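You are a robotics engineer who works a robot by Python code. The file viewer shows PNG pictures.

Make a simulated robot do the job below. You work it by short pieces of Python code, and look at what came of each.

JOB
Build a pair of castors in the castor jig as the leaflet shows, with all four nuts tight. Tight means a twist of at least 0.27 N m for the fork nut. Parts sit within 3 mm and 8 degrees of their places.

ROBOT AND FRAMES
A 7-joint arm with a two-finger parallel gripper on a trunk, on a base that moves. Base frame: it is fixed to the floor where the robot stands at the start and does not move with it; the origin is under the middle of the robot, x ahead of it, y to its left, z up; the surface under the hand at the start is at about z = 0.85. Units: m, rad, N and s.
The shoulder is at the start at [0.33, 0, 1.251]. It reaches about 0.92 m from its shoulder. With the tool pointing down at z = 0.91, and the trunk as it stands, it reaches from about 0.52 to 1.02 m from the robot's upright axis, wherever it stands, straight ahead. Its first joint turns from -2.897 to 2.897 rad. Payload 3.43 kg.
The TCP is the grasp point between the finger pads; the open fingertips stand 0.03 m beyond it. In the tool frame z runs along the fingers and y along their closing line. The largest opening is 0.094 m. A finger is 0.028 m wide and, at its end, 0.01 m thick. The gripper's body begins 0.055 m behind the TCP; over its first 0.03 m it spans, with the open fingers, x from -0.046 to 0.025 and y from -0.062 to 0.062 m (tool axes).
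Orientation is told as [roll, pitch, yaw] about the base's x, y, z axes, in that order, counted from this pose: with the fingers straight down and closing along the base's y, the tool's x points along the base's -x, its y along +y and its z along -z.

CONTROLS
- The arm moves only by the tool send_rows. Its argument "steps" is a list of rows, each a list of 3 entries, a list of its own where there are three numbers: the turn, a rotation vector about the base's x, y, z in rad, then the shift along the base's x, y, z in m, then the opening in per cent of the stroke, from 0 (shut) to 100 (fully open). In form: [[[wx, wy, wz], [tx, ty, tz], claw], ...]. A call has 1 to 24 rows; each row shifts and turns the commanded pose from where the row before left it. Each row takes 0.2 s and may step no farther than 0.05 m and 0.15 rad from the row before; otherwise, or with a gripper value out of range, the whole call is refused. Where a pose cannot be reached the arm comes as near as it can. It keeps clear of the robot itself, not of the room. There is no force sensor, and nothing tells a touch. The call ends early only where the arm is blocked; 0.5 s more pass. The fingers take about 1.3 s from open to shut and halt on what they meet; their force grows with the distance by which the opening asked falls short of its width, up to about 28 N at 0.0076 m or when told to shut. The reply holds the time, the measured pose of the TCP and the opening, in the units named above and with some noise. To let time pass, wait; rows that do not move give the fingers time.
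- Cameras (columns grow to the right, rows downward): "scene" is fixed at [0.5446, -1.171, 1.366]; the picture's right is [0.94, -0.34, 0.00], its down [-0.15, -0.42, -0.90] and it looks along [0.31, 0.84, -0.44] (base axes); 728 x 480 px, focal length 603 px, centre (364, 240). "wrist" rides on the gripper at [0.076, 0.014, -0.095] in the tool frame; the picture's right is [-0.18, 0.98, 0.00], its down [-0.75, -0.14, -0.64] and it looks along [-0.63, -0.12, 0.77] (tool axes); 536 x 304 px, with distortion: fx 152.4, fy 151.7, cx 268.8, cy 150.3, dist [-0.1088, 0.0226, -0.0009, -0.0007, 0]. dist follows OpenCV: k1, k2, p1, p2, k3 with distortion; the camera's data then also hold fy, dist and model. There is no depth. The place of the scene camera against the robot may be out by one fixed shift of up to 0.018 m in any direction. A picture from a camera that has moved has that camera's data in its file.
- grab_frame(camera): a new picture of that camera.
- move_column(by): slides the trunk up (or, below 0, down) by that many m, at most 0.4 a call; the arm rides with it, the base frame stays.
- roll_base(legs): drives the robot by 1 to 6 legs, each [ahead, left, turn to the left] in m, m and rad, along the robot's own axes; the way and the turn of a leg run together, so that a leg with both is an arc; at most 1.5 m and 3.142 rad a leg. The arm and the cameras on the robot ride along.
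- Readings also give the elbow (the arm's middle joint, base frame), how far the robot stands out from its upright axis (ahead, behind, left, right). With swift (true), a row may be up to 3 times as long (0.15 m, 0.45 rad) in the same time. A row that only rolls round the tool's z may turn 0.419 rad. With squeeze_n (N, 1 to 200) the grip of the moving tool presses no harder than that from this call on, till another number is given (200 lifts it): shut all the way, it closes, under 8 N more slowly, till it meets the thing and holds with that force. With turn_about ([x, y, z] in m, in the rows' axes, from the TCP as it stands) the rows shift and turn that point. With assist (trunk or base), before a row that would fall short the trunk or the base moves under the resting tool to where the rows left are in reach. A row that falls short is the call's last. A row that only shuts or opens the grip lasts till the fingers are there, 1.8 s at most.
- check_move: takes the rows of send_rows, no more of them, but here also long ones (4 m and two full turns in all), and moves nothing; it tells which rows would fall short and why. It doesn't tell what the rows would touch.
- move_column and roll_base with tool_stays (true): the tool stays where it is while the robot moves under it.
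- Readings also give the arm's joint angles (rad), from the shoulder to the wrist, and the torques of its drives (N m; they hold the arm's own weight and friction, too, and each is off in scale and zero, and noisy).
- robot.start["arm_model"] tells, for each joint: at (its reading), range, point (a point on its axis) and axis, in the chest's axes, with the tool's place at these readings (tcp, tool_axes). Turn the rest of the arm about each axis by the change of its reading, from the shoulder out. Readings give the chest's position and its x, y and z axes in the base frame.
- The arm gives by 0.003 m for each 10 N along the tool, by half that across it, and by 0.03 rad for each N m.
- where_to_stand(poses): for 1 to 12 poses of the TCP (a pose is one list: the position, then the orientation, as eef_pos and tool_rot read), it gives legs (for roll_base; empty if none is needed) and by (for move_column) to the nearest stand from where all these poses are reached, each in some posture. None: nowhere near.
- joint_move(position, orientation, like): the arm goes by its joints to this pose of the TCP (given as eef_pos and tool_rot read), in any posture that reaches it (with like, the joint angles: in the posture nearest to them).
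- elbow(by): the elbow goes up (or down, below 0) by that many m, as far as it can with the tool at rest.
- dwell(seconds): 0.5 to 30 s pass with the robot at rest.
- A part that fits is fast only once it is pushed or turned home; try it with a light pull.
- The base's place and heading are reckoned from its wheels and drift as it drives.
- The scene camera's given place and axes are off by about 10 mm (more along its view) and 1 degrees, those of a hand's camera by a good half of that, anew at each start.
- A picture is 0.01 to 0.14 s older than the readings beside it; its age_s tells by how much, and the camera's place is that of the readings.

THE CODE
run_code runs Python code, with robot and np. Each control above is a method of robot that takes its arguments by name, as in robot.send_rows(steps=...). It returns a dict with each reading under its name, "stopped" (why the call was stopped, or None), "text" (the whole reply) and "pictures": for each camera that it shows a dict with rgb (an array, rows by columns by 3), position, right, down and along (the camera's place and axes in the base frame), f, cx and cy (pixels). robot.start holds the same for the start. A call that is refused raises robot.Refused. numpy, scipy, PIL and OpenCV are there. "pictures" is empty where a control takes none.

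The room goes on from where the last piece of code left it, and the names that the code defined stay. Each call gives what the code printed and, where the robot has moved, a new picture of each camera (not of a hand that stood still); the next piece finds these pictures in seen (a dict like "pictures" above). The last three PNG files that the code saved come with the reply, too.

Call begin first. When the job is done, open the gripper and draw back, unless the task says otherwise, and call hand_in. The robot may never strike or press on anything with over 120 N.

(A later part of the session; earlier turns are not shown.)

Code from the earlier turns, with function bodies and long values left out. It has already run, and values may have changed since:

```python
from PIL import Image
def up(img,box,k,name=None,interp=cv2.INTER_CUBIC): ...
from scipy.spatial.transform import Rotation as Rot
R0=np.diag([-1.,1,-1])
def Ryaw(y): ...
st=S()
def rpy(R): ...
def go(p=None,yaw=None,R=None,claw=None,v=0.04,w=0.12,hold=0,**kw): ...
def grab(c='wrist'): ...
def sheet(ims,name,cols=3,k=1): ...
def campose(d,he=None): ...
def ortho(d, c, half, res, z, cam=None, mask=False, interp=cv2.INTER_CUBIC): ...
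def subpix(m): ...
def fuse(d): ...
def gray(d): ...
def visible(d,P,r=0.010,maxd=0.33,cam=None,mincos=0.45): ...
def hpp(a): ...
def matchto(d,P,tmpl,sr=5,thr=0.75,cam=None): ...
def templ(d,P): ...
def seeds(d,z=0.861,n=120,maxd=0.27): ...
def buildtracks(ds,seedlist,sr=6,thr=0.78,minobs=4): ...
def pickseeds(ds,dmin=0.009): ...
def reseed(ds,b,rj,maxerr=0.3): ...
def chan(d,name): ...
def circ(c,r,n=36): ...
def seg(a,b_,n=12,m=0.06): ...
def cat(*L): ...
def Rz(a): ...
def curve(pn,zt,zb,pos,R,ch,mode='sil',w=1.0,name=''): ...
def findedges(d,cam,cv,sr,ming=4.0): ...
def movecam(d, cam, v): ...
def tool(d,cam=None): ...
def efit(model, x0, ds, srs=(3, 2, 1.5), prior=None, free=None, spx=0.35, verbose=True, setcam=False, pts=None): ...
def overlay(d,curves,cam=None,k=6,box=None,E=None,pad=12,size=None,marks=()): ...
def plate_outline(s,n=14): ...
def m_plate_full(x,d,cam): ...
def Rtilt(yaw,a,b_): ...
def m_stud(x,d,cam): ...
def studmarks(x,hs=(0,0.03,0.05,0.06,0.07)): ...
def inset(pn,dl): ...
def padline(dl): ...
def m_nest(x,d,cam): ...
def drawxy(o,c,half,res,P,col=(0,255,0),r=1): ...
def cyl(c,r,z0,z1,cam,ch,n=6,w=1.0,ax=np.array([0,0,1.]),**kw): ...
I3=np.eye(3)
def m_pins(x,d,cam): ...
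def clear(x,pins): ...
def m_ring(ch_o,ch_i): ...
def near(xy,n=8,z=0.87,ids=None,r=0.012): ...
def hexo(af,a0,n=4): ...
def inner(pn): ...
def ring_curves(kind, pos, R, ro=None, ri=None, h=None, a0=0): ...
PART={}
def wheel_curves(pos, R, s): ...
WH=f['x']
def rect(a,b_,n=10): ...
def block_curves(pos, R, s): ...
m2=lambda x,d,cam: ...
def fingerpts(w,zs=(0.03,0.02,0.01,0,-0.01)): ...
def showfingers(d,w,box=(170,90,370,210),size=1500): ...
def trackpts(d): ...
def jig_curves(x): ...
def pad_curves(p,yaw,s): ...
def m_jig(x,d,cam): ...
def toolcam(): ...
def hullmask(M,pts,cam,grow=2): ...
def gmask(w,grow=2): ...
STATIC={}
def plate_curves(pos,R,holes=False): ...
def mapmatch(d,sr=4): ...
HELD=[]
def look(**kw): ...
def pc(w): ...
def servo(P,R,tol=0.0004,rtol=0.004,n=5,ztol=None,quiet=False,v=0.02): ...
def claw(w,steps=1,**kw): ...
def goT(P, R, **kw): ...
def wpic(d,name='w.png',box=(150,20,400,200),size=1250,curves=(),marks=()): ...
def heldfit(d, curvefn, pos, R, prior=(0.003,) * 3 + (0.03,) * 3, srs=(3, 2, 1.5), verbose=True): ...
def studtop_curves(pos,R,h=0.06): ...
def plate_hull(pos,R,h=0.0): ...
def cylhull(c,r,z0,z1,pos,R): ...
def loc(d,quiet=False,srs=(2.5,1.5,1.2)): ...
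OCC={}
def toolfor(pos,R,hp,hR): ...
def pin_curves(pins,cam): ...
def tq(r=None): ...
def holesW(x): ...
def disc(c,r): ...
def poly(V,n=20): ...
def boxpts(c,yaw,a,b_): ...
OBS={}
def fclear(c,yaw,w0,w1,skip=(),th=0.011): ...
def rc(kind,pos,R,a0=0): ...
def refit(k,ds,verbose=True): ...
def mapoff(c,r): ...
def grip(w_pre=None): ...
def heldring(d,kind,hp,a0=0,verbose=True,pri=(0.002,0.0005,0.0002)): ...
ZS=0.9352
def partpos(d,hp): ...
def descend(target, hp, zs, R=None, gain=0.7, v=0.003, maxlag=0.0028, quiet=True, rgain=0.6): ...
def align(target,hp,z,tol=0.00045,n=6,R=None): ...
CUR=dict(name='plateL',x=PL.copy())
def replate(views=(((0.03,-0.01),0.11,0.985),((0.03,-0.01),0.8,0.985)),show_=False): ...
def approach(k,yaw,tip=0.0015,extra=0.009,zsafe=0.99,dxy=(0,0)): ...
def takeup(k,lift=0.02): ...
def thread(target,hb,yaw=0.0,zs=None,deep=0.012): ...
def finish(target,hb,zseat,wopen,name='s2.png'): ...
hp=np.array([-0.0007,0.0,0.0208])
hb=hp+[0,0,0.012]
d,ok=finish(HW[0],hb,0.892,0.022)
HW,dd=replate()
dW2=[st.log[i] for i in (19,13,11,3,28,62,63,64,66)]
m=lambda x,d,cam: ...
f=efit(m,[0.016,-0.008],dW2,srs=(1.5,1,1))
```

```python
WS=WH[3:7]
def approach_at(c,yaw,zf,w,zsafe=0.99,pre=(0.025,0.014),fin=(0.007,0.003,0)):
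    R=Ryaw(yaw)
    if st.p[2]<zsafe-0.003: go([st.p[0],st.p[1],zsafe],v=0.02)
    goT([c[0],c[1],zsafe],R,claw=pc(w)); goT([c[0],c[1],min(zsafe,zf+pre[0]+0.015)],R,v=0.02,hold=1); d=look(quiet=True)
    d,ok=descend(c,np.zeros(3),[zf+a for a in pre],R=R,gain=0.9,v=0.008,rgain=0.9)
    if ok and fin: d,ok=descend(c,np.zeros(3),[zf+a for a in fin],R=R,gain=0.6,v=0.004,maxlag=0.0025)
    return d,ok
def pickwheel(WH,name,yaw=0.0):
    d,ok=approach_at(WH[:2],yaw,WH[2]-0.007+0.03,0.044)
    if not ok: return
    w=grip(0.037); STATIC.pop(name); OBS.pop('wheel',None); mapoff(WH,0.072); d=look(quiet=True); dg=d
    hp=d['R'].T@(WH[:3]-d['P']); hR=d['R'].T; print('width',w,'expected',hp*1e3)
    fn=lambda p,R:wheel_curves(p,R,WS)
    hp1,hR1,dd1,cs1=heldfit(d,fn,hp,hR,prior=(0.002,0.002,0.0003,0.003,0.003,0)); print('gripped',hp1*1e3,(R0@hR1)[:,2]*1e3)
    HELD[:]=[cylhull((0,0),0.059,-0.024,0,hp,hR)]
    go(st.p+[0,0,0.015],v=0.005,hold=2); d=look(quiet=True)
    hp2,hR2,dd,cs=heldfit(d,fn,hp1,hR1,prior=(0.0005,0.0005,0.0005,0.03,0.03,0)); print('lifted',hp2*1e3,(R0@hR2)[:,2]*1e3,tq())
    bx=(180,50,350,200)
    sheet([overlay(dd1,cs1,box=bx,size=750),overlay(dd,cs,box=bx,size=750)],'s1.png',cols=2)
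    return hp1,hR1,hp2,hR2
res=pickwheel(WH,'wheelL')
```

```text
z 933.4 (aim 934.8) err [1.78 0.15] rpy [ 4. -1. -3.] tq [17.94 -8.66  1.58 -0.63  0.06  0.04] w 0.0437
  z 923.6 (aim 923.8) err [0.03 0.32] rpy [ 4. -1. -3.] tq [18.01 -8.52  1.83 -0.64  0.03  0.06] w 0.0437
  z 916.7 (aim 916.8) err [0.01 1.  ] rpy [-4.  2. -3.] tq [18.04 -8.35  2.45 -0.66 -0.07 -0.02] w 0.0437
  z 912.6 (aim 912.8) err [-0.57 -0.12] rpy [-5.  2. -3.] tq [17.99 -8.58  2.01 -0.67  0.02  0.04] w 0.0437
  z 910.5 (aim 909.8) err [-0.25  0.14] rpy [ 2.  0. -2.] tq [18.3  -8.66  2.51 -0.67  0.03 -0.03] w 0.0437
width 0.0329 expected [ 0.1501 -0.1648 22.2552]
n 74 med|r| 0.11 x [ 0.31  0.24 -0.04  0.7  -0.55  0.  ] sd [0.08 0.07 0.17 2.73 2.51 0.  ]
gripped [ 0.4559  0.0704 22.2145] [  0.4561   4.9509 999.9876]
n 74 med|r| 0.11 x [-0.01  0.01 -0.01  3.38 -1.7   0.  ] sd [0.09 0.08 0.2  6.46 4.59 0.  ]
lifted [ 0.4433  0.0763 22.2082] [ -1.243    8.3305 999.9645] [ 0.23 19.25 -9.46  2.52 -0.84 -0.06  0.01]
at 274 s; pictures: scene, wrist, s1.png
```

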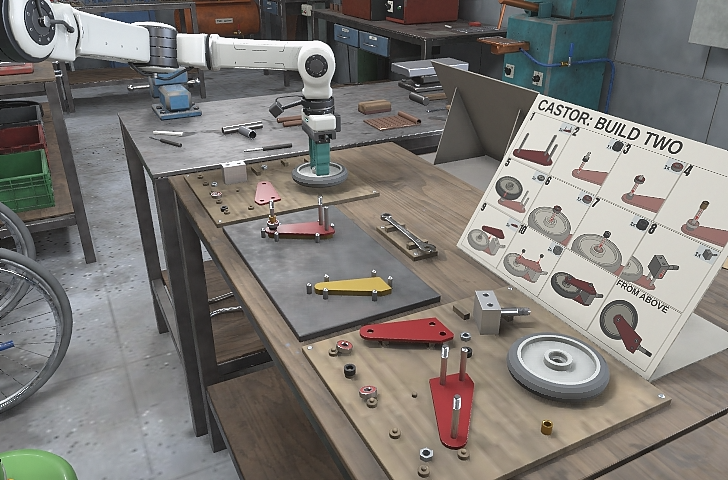

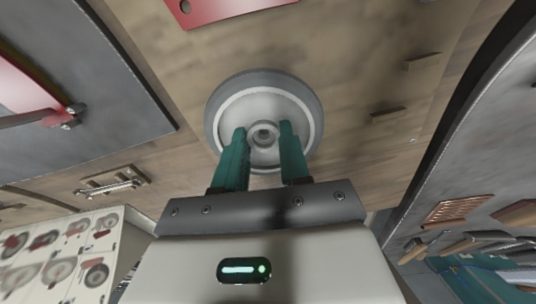

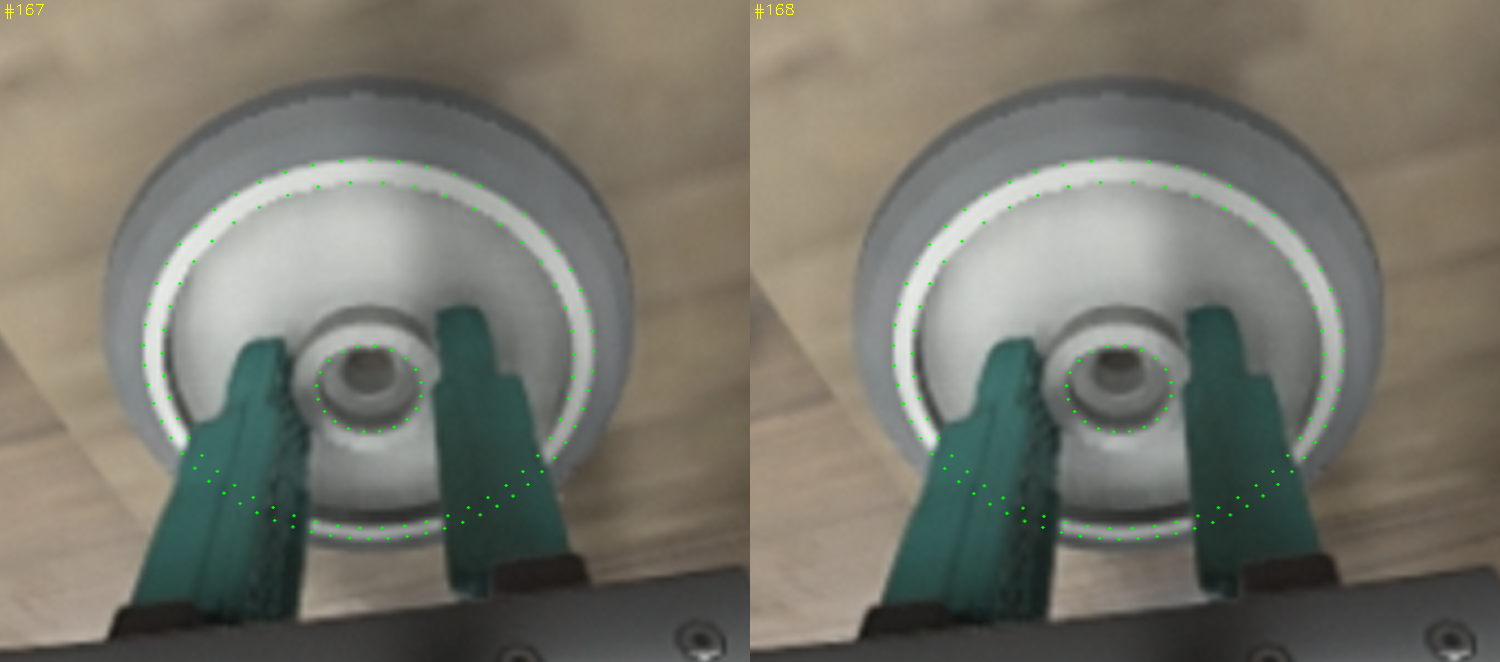

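```python
hp=np.array([0.0004,0.00005,0.0222]); hb=hp+[0,0,0.026]
def overstud(target,hb,yaw=0.0,z=1.005):
    R=Ryaw(yaw); go([st.p[0],st.p[1],z],v=0.015); P=np.r_[target[:2],z]-R@np.r_[hb[:2],0]
    goT(P,R,v=0.02,hold=1); return look()
d=overstud(HW[0],hb)
d,ok=descend(HW[0],hb,[0.947,0.939,0.932,0.926,0.916,0.906],R=Ryaw(0),gain=0.7,v=0.004)
hp2,hR2,dd,cs=heldfit(d,lambda p,R:wheel_curves(p,R,WS),res[0],res[1],prior=(0.0005,0.0005,0.0005,0.03,0.03,0))
Image.fromarray(overlay(d,d['cs'],box=(0,0,536,220),size=1600,E=d['E'])).save('w.png')
up(grab('scene')['rgb'],(225,165,355,255),7,'s3.png');
```

```text
#169 true [ 740.66 -170.36 1006.34] rpy [-3.7  0.5 -1.3] | true-cmd [-0.32 -0.4   1.9 ] [-2.5 -0.1 -9.5] | true-read [-0.24  0.12  0.49] | pts 19 n 350 med 0.15 sd [0.17 0.13 0.12] w 0.0329
  z 948.3 (aim 947.0) err [-0.37 -1.37] rpy [-4. -0. -2.] tq [13.95 -8.53  1.53 -0.81  0.02  0.05] w 0.0329
  z 938.0 (aim 939.0) err [ 0.43 -0.8 ] rpy [-3. -1. -2.] tq [13.81 -8.56  1.83 -0.78  0.06  0.01] w 0.0329
  z 932.5 (aim 932.0) err [-0.69  0.46] rpy [-3.  1. -3.] tq [13.79 -8.78  2.38 -0.78  0.04  0.05] w 0.0329
  z 925.5 (aim 926.0) err [-1.5   1.29] rpy [-3. -0. -1.] tq [13.64 -8.47  1.97 -0.84 -0.01  0.03] w 0.0329
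  z 916.1 (aim 916.0) err [0.54 0.34] rpy [-3. -0. -2.] tq [13.72 -8.78  1.96 -0.8  -0.08 -0.01] w 0.0329
  z 905.5 (aim 906.0) err [1.12 0.13] rpy [-2.  0. -1.] tq [13.43 -8.53  2.85 -0.8   0.05  0.  ] w 0.0329
n 74 med|r| 0.10 x [-0.03  0.03 -0.09  3.94 -1.76  0.  ] sd [0.09 0.08 0.2  6.49 4.59 0.  ]
at 285 s; pictures: scene, wrist, w.png, s3.png
```

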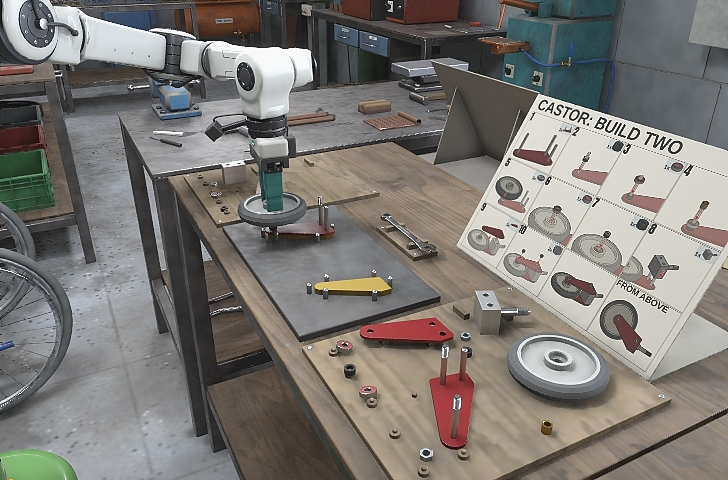

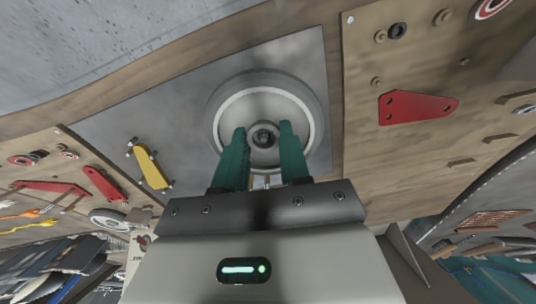

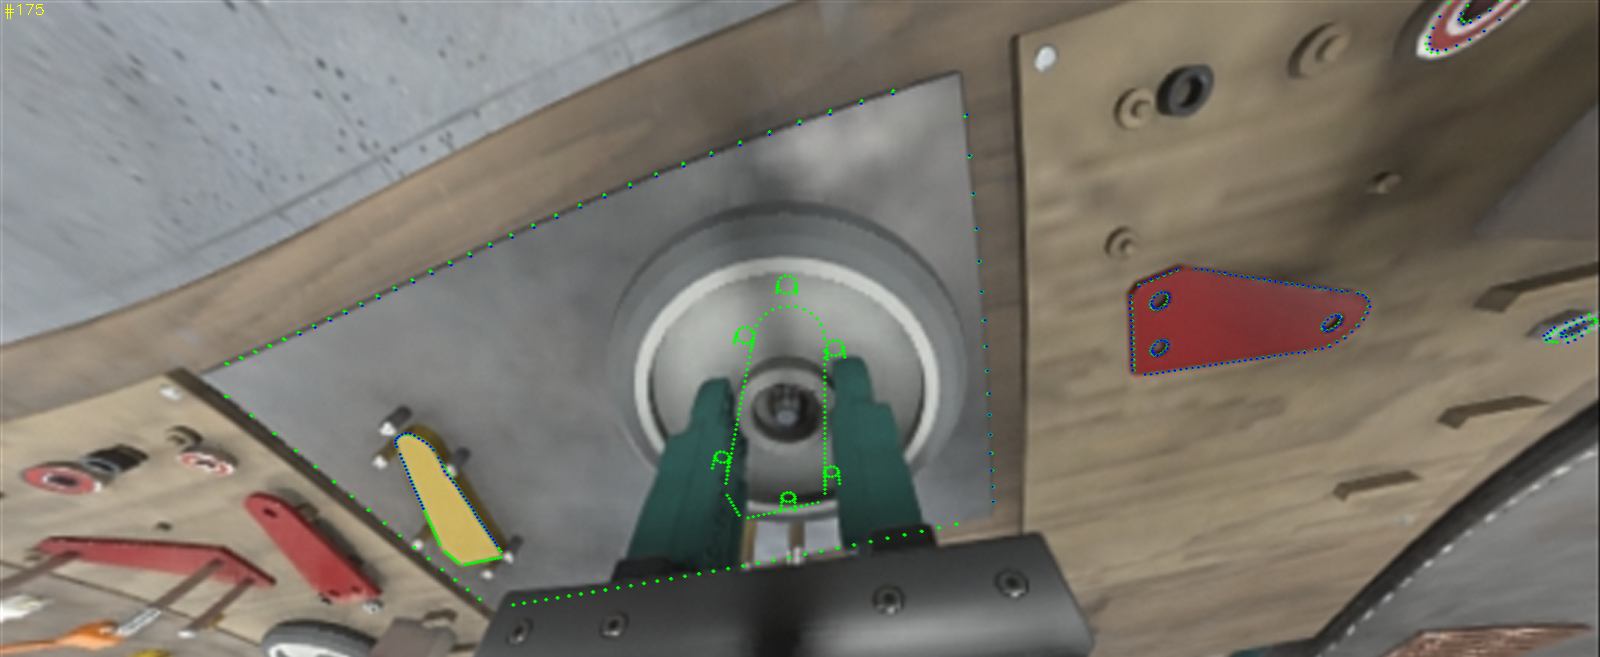

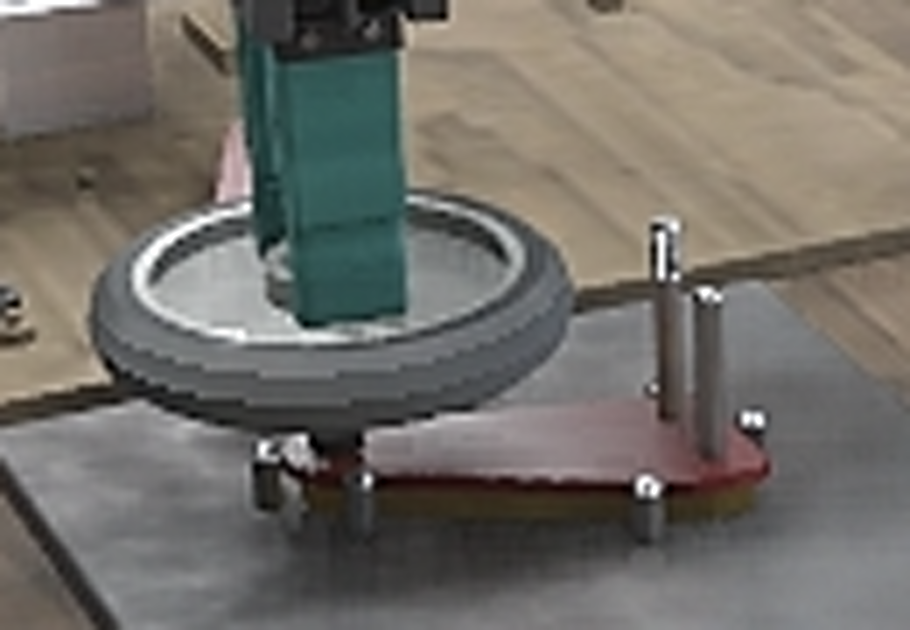

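```python
def reloc(i,drop=(),quiet=True):
    d=dict(st.log[i]); sv=dict(STATIC); h=HELD[:]; HELD[:]=[]
    for k in drop: STATIC.pop(k,None)
    loc(d,quiet=True); STATIC.clear(); STATIC.update(sv); HELD[:]=h; return d
for i in (144,148,152,153,158):
    a=reloc(i); b_=reloc(i,('plateL','pinsL')); c_=reloc(i,('plateL','pinsL','jig'))
    print(i,(a['P']*1e3).round(2),((b_['P']-a['P'])*1e3).round(2),((c_['P']-a['P'])*1e3).round(2),((st.log[i]['P']-a['P'])*1e3).round(2))
d=st.log[-1]; Image.fromarray(overlay(d,[],box=(240,110,290,160),size=700,marks=[np.r_[HW[0],ZS]])).save('w.png')
```

```text
144 [ 735.92 -172.09 1000.9 ] [0.05 0.09 0.01] [0.15 0.1  0.02] [0.09 0.01 0.04]
148 [ 737.76 -170.18  971.04] [0.   0.04 0.  ] [0.09 0.04 0.  ] [0.05 0.   0.02]
152 [ 737.94 -170.54  952.77] [-0.03  0.11 -0.03] [ 0.07  0.13 -0.02] [ 0.02 -0.01  0.02]
153 [ 737.55 -170.88  945.53] [-0.    0.09 -0.01] [0.08 0.1  0.01] [0.01 0.   0.02]
158 [ 737.42 -170.89  989.27] [-0.06  0.06 -0.03] [ 0.06  0.05 -0.02] [0.03 0.02 0.02]
at 285 s; pictures: w.png
```

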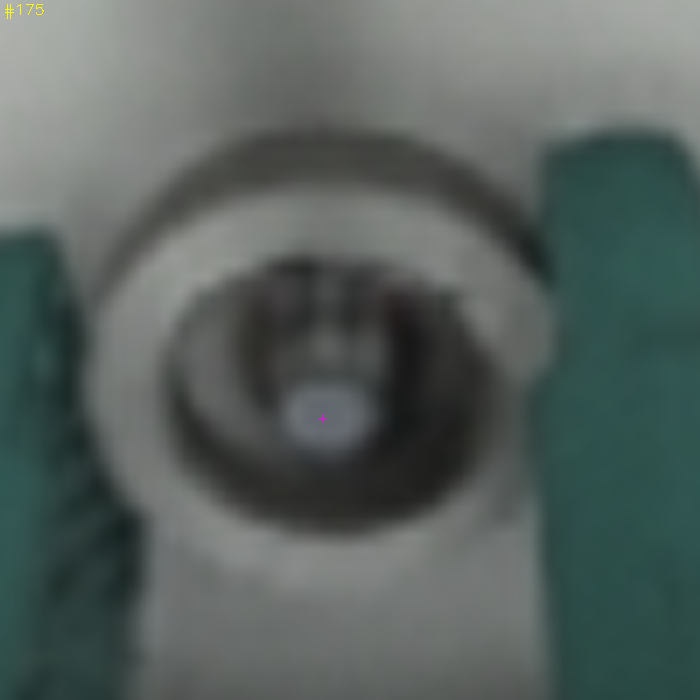

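```python
d,ok=descend(HW[0],hb,[0.902,0.8995],gain=0.6,v=0.002)
d,ok=align(HW[0],hb,0.899,tol=0.0005,n=3)
d,ok=descend(HW[0],hb,[0.896,0.8935],gain=0.5,v=0.0015,maxlag=0.002)
if ok: d,ok=descend(HW[0],hb,[0.891,0.8885,0.886],gain=0.5,v=0.0015,maxlag=0.002)
hp2,hR2,dd,cs=heldfit(d,lambda p,R:wheel_curves(p,R,WS),res[0],res[1],prior=(0.0005,0.0005,0.0005,0.03,0.03,0))
Image.fromarray(overlay(d,[],box=(240,110,290,160),size=700,marks=[np.r_[HW[0],ZS]])).save('w.png')
```

```text
z 902.0 (aim 902.0) err [-0.26 -0.13] rpy [-3.  1. -2.] tq [13.7  -8.66  2.62 -0.85 -0.04  0.03] w 0.0329
  z 899.0 (aim 899.5) err [0.22 0.04] rpy [-3. -0. -2.] tq [13.65 -8.43  2.67 -0.79  0.04  0.03] w 0.0329
  z 896.8 (aim 896.0) err [0.62 0.11] rpy [-3.  0. -2.] tq [13.5  -8.58  2.58 -0.8   0.05  0.03] w 0.0329
  z 893.6 (aim 893.5) err [-0.13 -0.15] rpy [-3.  1. -2.] tq [13.43 -8.37  2.56 -0.79  0.06  0.04] w 0.0329
  z 891.0 (aim 891.0) err [0.24 0.12] rpy [-3.  1. -2.] tq [13.5  -8.38  2.6  -0.8   0.05  0.02] w 0.0329
  z 888.1 (aim 888.5) err [-0.11  0.75] rpy [-4. -0. -2.] tq [13.62 -8.56  2.93 -0.85 -0.04  0.01] w 0.0329
  z 885.3 (aim 886.0) err [-0.33 -0.31] rpy [-3.  0. -2.] tq [13.45 -8.52  2.75 -0.82  0.02  0.04] w 0.0329
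n 75 med|r| 0.10 x [-0.02  0.03 -0.08  3.12 -0.19  0.  ] sd [0.09 0.08 0.2  6.34 4.46 0.  ]
at 290 s; pictures: scene, wrist, w.png
```

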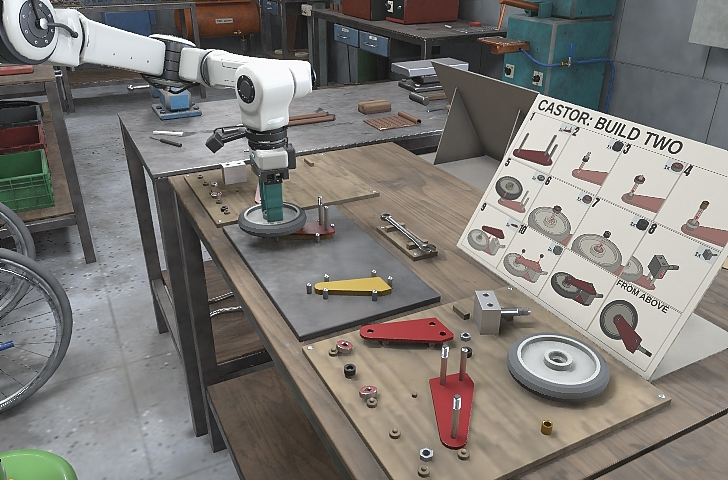

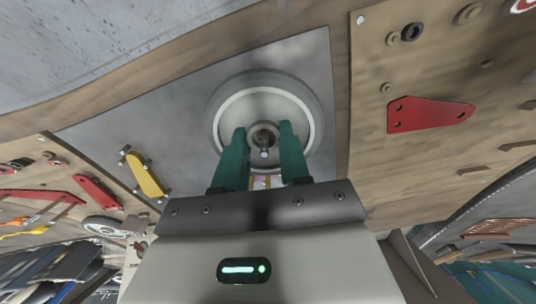

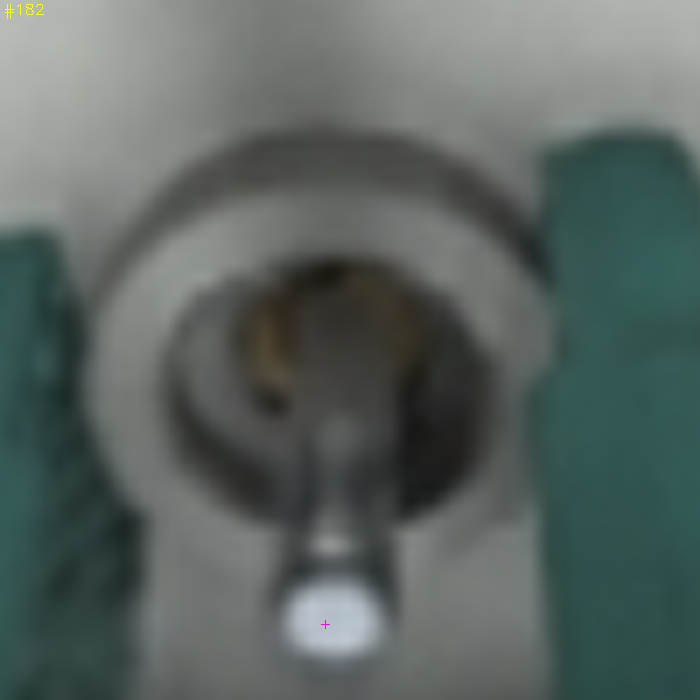

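```python
def press(dz,hb,n=1):
    for i in range(n):
        go(st.p+[0,0,-dz],v=0.001,hold=1); d=look(quiet=True); p=partpos(d,hb)
        print('  press: z %.2f true-cmd %.2f tq %s'%(p[2]*1e3,d['off'][2]*1e3,tq()[1:]))
    return d
d=press(0.0012,hb,3)
```

```text
press: z 885.10 true-cmd 1.95 tq [13.72 -7.96  2.59 -0.66 -0.03 -0.02]
  press: z 885.07 true-cmd 3.12 tq [12.81 -7.05  2.37 -0.76  0.29 -0.03]
  press: z 885.14 true-cmd 4.39 tq [12.52 -5.89  1.3  -0.28  0.1   0.01]
at 292 s; pictures: scene, wrist
```

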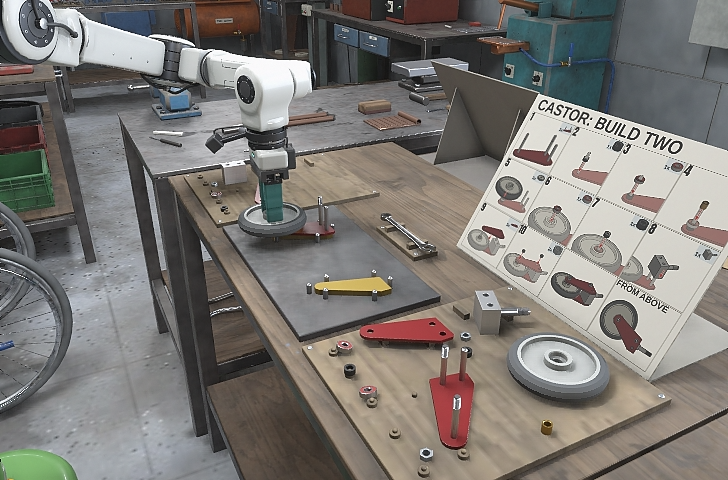

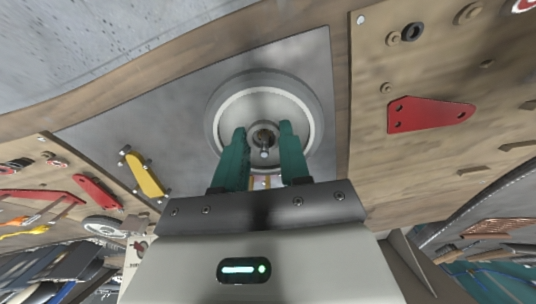

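```python
_fe=findedges
def findedges(d,cam,cv,sr,ming=4.0):
    if 'mk' in cv and cv['mk'] in d:
        d2=dict(d); d2['mask']=d[cv['mk']]; d2['ch']=d.setdefault('ch',{}); return _fe(d2,cam,cv,sr,ming)
    return _fe(d,cam,cv,sr,ming)
def loc(d,quiet=False,srs=(2.5,1.5,1.2)):
    fuse(d); d.pop('cam',None); d['hmask']=gmask(d['read']['gripper_width'],1); M=gmask(d['read']['gripper_width'])
    for h in HELD: hullmask(M,h,toolcam())
    cam0=campose(d); d['mask2']=M.copy()
    for h in OCC.values():
        Pc=(h-cam0[0])@cam0[1]; k=(Pc[:,2]>0.02)&((Pc[:,0]**2+Pc[:,1]**2)<9*Pc[:,2]**2)
        if k.sum()>3: hullmask(M,h[k],cam0)
    d['mask']=M
    pts=mapmatch(d); cs=[c for v in STATIC.values() for c in (v(cam0) if callable(v) else v)]
    f=efit(lambda x,d,cam:cs,[],[d],srs=srs,free=(0.0012,0.0005),pts=[pts],setcam=True,verbose=False)
    d['pts']=pts; d['P'],d['R']=tool(d); d['sd']=f['sd']; d['off']=d['P']-d['cmd'][0]; d['roff']=Rot.from_matrix(d['R']@d['cmd'][1].T).as_rotvec(); d['cs']=cs; d['E']=f['EE'][0]
    if not quiet: print('#%d true %s rpy %s | true-cmd %s %s | true-read %s | pts %d n %d med %.2f sd %s w %.4f'%(d['id'],(d['P']*1e3).round(2),(rpy(d['R'])*1e3).round(1),(d['off']*1e3).round(2),(d['roff']*1e3).round(1),((d['P']-d['tp'])*1e3).round(2),0 if pts is None else len(pts[0]),len(f['r'][0]),np.median(np.abs(f['r'][0])) if len(f['r'][0]) else 0,(f['sd'][3:]*1e3).round(2),d['read']['gripper_width']))
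    return d
def top(cs): return [dict(c,mk='mask2') for c in cs]
go(st.p+[0,0,0.003],v=0.002); claw(0.044,2); HELD[:]=[]
OCC['wheelL']=cylhull(HW[0],0.060,0.887,0.909,0,I3)
go([st.p[0],st.p[1],0.99],v=0.012)
def studfit(dd,c,z=None,verbose=True):
    z=z or ZS; out=[]
    for d in dd:
        m=lambda x,d_,cam:[dict(curve(circ(x[:2],x[2],20),z,z,0,I3,'L','top'),abs=True,mk='mask2')]
        f=efit(m,[c[0],c[1],0.003],[d],srs=(1.5,1,1),prior=[0.002,0.002,0.0002],verbose=False); out.append(f['x'][:2])
        if verbose: print('   stud in #%d'%d['id'],((f['x'][:2]-c)*1e3).round(2),'n',len(f['r'][0]))
    return np.array(out)
def studview(dd,cs,name='s2.png',z=None):
    z=z or ZS
    sheet([drawxy(ortho(d,c,0.013,0.0001,z),c,0.013,0.0001,circ(c,0.004,24)[0]) for c in cs for d in dd],name,cols=max(len(dd),3) if len(cs)==1 else len(dd))
HW,dd=replate(views=(((0.03,-0.01),0.11,0.985),((0.03,-0.01),0.8,0.985),((0.03,-0.01),-1.0,0.985),((0.03,-0.01),-3.0,0.985)))
m=lambda x,d,cam:top(wheel_curves(x[:3],Rtilt(0,x[3],x[4]),WS))
f=efit(m,[HW[0][0],HW[0][1],0.911,0,0],dd); WL=f['x']
studfit(dd,HW[0]); studview(dd,HW[:2])
sheet([overlay(d,m(WL,d,None)+STATIC['plateL'],size=520,pad=5) for d in dd],'s1.png',cols=2)
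```

```text
plate moved [[0.42, 0.47], [0.36, 0.03], [0.23, 0.02]]
n 345 med|r| 0.13 x [ 738.37 -170.85  911.26    1.94    2.95] sd [0.05 0.05 0.09 3.43 3.09]
   stud in #186 [-0.18 -0.27] n 20
   stud in #187 [-0.55 -0.13] n 20
   stud in #188 [ 0.   -0.04] n 20
   stud in #189 [-0.21 -0.53] n 20
at 307 s; pictures: scene, wrist, s2.png, s1.png
```

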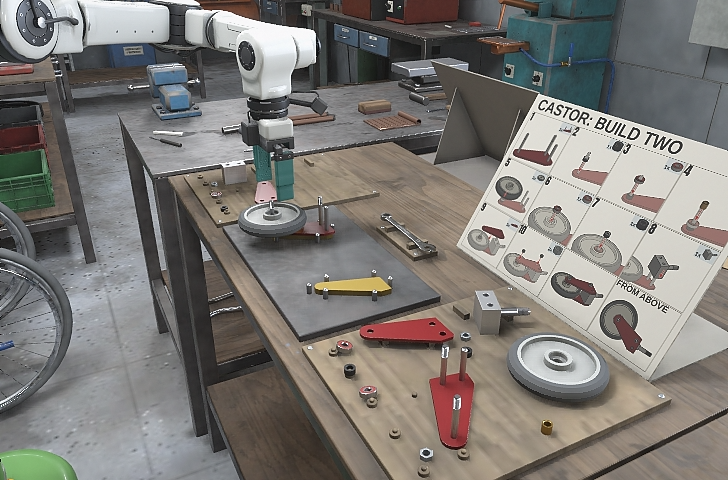

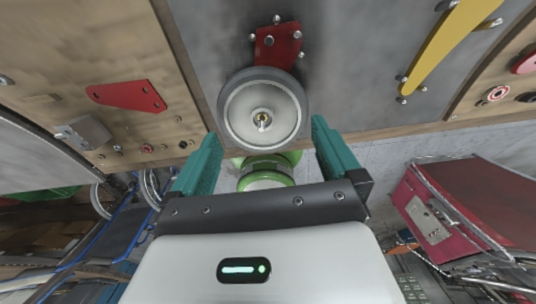

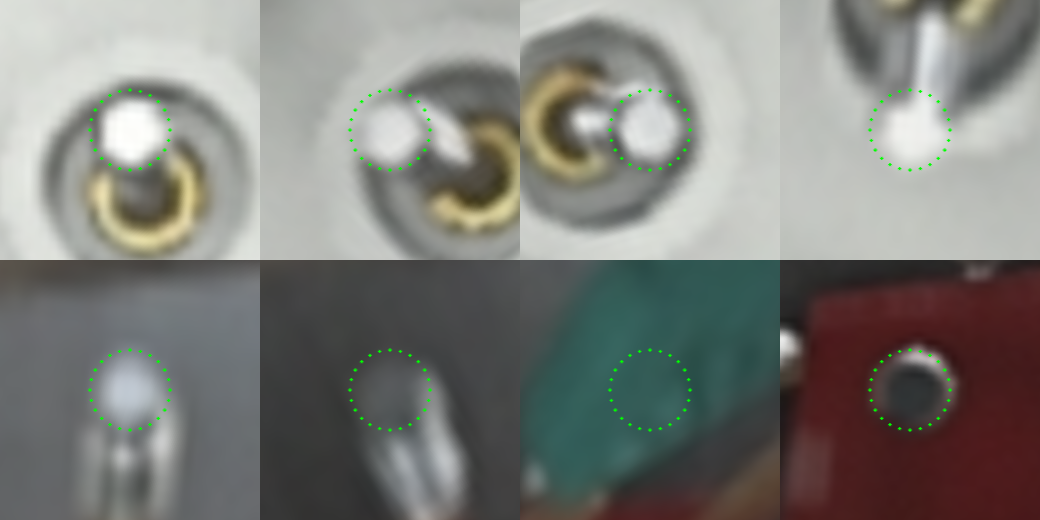

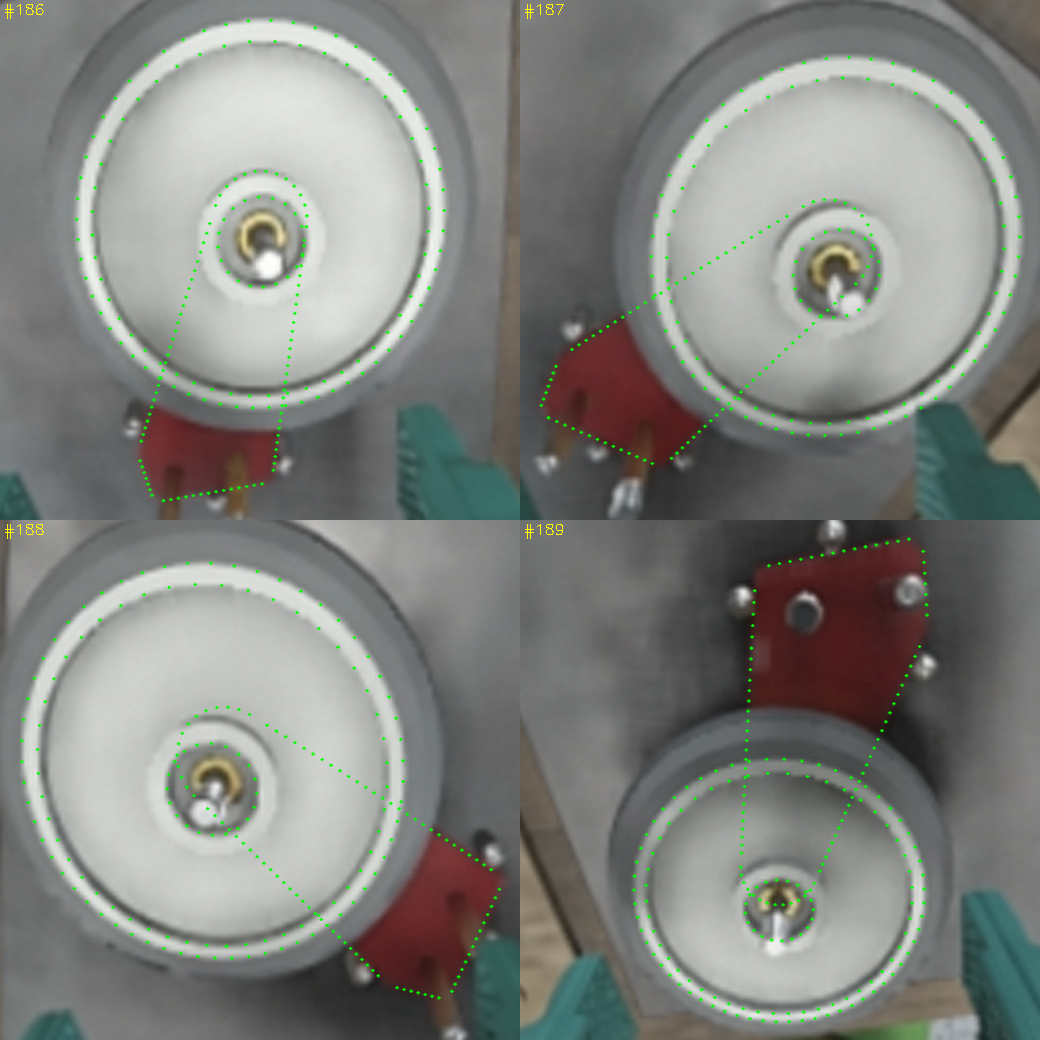

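```python
SA=HW[0]+np.array([-0.00023,-0.00024])
STATIC['wheelinL']=top(wheel_curves(WL[:3],Rtilt(0,WL[3],WL[4]),WS))
print(fclear(PART['br1'],-1.33,0.022,0.031,('br1',)))
d,ok=approach('br1',-1.33,tip=0.0028)
if ok: hp,hp2=takeup('br1')
```

```text
(np.float64(0.005666534288376662), 'peg3')
  z 918.0 (aim 918.6) err [1.66 1.33] rpy [   -3.     5. -1331.] tq [13.37 -7.73  3.03 -0.68  0.05  0.05] w 0.0305
  z 907.3 (aim 907.6) err [1.36 0.77] rpy [   -2.     6. -1330.] tq [12.94 -7.81  3.27 -0.64 -0.12 -0.03] w 0.0305
  refit br1 [668.94  64.14] moved [-0.07  0.01] ang 0.0
  z 901.4 (aim 900.6) err [ 0.35 -0.23] rpy [   -1.    -4. -1332.] tq [13.29 -7.91  3.12 -0.79  0.07  0.04] w 0.0305
  z 897.3 (aim 896.6) err [ 0.41 -0.06] rpy [   -0.    -7. -1332.] tq [12.99 -7.73  2.96 -0.65  0.05  0.03] w 0.0305
  z 893.2 (aim 893.6) err [ 0.5  -0.21] rpy [   -3.     2. -1331.] tq [13.26 -7.71  3.02 -0.66 -0.12 -0.04] w 0.0305
width 0.0206 expected [-0.1208 -0.5046 24.5438]
n 19 med|r| 0.29 x [-0.12  0.27  0.02  0.  ] sd [0.22 0.31 0.2  0.  ]
held [-0.2425  0.3742 24.5632] w 0.0206
at 318 s; pictures: scene, wrist, s1.png
```

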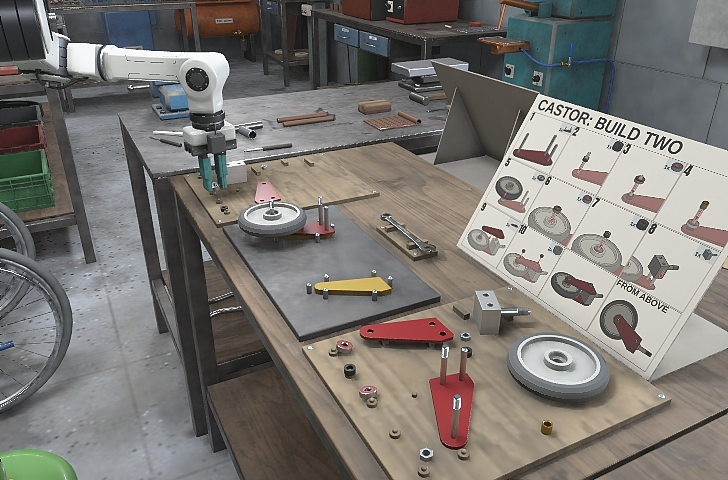

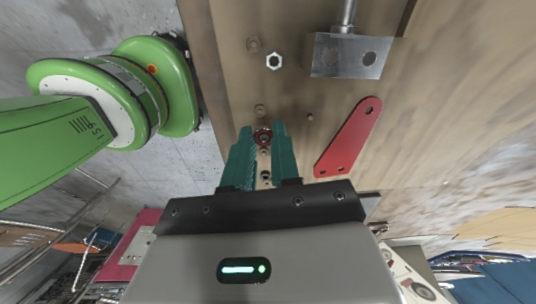

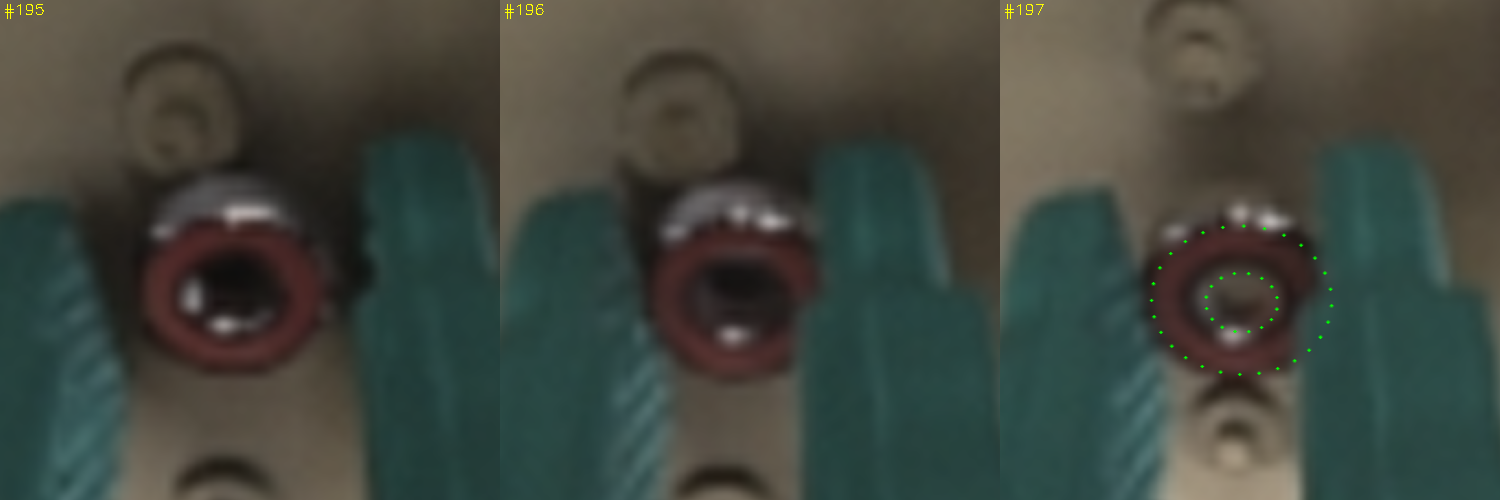

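```python
hp=np.array([-0.0002,0.0,0.0245]); hb=hp+[0,0,0.007]
d,ok=thread(SA,hb)
if ok:
    tg=0.5*(SA+WL[:2])
    d,ok=descend(tg,hb,[0.917,0.9135],gain=0.6,v=0.003)
    d,ok=align(tg,hb,0.9128,n=3)
    d,ok=descend(tg,hb,[0.9103],gain=0.5,v=0.0015)
    Image.fromarray(overlay(d,[],box=(240,110,290,160),size=700,marks=[np.r_[SA,ZS]])).save('w.png')
```

```text
z 950.7 (aim 951.2) err [-0.59  0.28] rpy [-4. -6.  1.] tq [13.26 -7.94  1.86 -0.69  0.    0.06] w 0.0206
  z 944.8 (aim 944.2) err [-1.05  0.78] rpy [-1.  4.  1.] tq [13.25 -7.91  1.82 -0.68  0.07  0.04] w 0.0206
  z 938.3 (aim 939.2) err [1.12 0.16] rpy [-0.  3.  0.] tq [13.31 -7.99  2.57 -0.68  0.07  0.03] w 0.0206
  z 937.9 (aim 938.2) err [0.53 0.61] rpy [-0.  3.  0.] tq [13.06 -7.89  2.72 -0.68  0.03 -0.01] w 0.0206
  z 937.5 (aim 938.2) err [0.11 0.8 ] rpy [-1.  3.  0.] tq [13.47 -8.05  2.23 -0.73 -0.03  0.  ] w 0.0206
  z 939.3 (aim 938.2) err [-1.12 -0.11] rpy [-0.  4.  0.] tq [13.29 -8.08  2.18 -0.67 -0.1  -0.02] w 0.0206
  z 938.8 (aim 938.2) err [-0.97 -0.52] rpy [-0.  3.  0.] tq [13.07 -7.73  1.92 -0.66  0.07  0.04] w 0.0206
  z 938.4 (aim 938.2) err [-0.79 -0.49] rpy [-0.  4.  0.] tq [13.53 -8.05  2.42 -0.74 -0.03  0.01] w 0.0206
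  z 938.0 (aim 938.2) err [-0.25  0.59] rpy [-0.  3.  0.] tq [13.13 -7.79  1.92 -0.67  0.06  0.05] w 0.0206
aligned True
  z 934.4 (aim 934.2) err [0.8  0.07] rpy [-1.  4.  1.] tq [13.38 -8.06  2.64 -0.69  0.01 -0.01] w 0.0206
  z 932.1 (aim 931.2) err [ 0.54 -0.34] rpy [-1.  3.  0.] tq [13.13 -8.09  2.11 -0.65  0.06  0.03] w 0.0206
  z 926.8 (aim 927.2) err [0.53 0.36] rpy [-1.  3.  0.] tq [13.28 -8.07  1.87 -0.58 -0.04  0.03] w 0.0206
  z 924.0 (aim 923.2) err [0.63 0.44] rpy [0. 3. 1.] tq [13.41 -8.12  2.22 -0.55 -0.05  0.02] w 0.0206
  z 917.6 (aim 917.0) err [-0.    0.57] rpy [1. 2. 1.] tq [13.17 -8.05  2.45 -0.73  0.04  0.05] w 0.0206
  z 911.8 (aim 913.5) err [ 0.2  -0.12] rpy [1. 3. 1.] tq [12.9  -7.98  2.82 -0.73  0.19  0.02] w 0.0206
  z 910.7 (aim 910.3) err [ 0.04 -0.29] rpy [1. 2. 1.] tq [12.46 -7.38  3.69 -1.02  0.11 -0.02] w 0.0206
at 334 s; pictures: scene, wrist, s1.png, w.png
```

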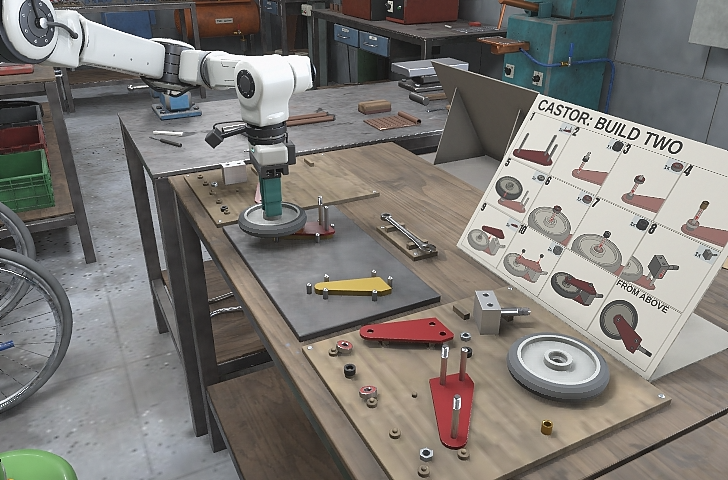

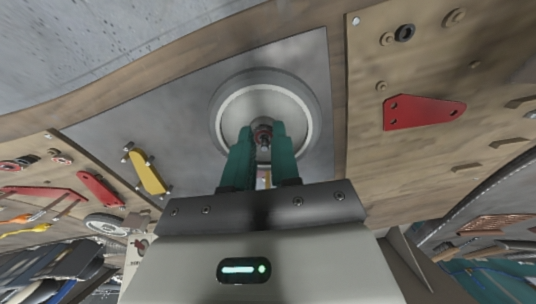

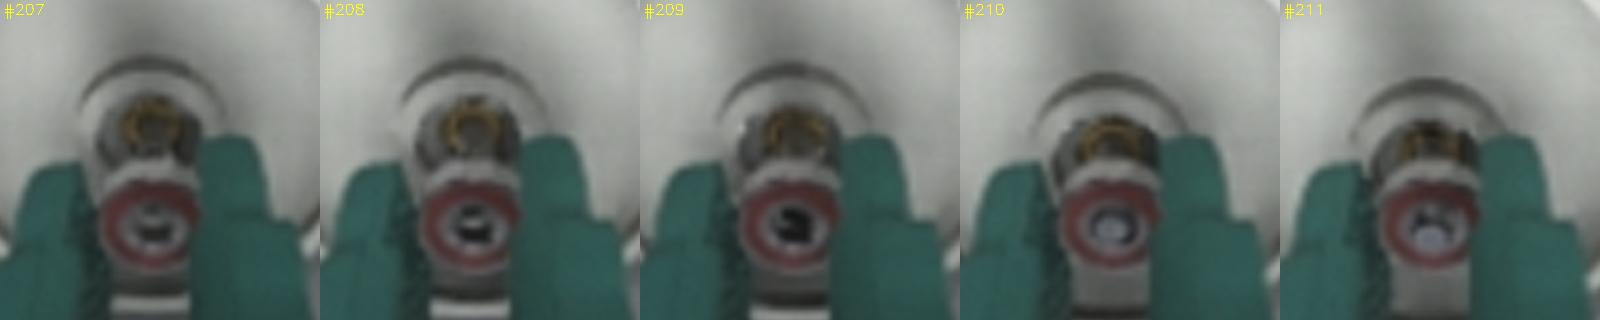

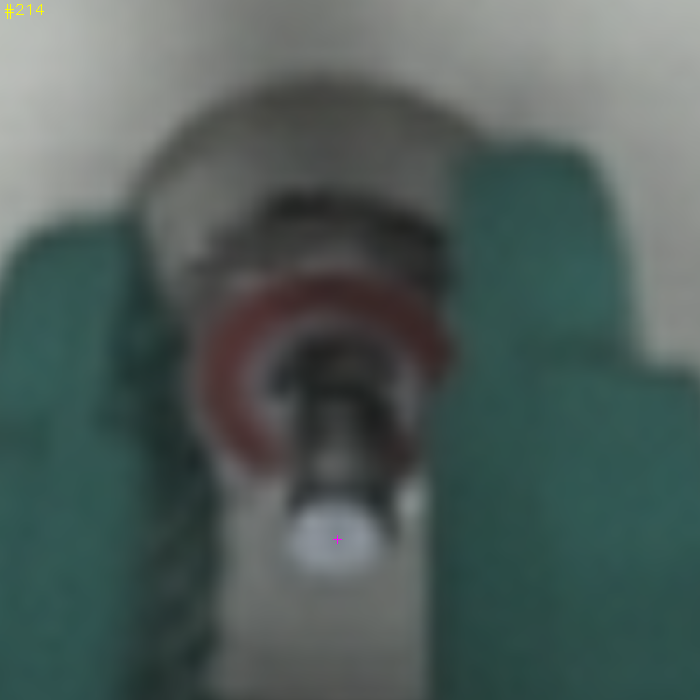

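```python
claw(0.030,2); HELD[:]=[]; d=look(quiet=True); d1=d
go([st.p[0],st.p[1],0.975],v=0.012,hold=1); d2=look(quiet=True)
STATIC.pop('wheelinL')
HW,dd=replate(views=(((0.03,-0.01),0.11,0.985),((0.0,0.0),-1.2,0.985),((0.03,-0.01),-3.0,0.985)))
m=lambda x,d,cam:top(wheel_curves(x[:3],Rtilt(0,x[3],x[4]),WS)[:2])
f=efit(m,WL,dd); WL=f['x']; STATIC['wheelinL']=m(WL,None,None)
mb=lambda x,d,cam:top([curve(circ((0,0),0.0097,28),0,0,x[:3],I3,'red','top')])
f=efit(mb,[WL[0],WL[1],0.911],dd+[d2,d1]); 
studfit(dd,HW[0])
sheet([overlay(d,mb(f['x'],d,None),size=400,pad=14) for d in [d1,d2]+dd],'s1.png',cols=3)
up(grab('scene')['rgb'],(225,175,355,255),8,'s3.png');
```

```text
plate moved [[0.26, 0.6], [0.17, -0.01], [-0.01, -0.03]]
n 209 med|r| 0.12 x [ 738.48 -170.73  911.19    2.54    0.83] sd [0.06 0.06 0.11 4.02 3.46]
n 118 med|r| 0.13 x [ 738.85 -170.09  911.36] sd [0.07 0.06 0.19]
   stud in #217 [-0.62 -1.  ] n 20
   stud in #218 [ 0.44 -1.08] n 19
   stud in #219 [-0.18 -1.01] n 20
at 345 s; pictures: scene, wrist, s1.png, s3.png
```

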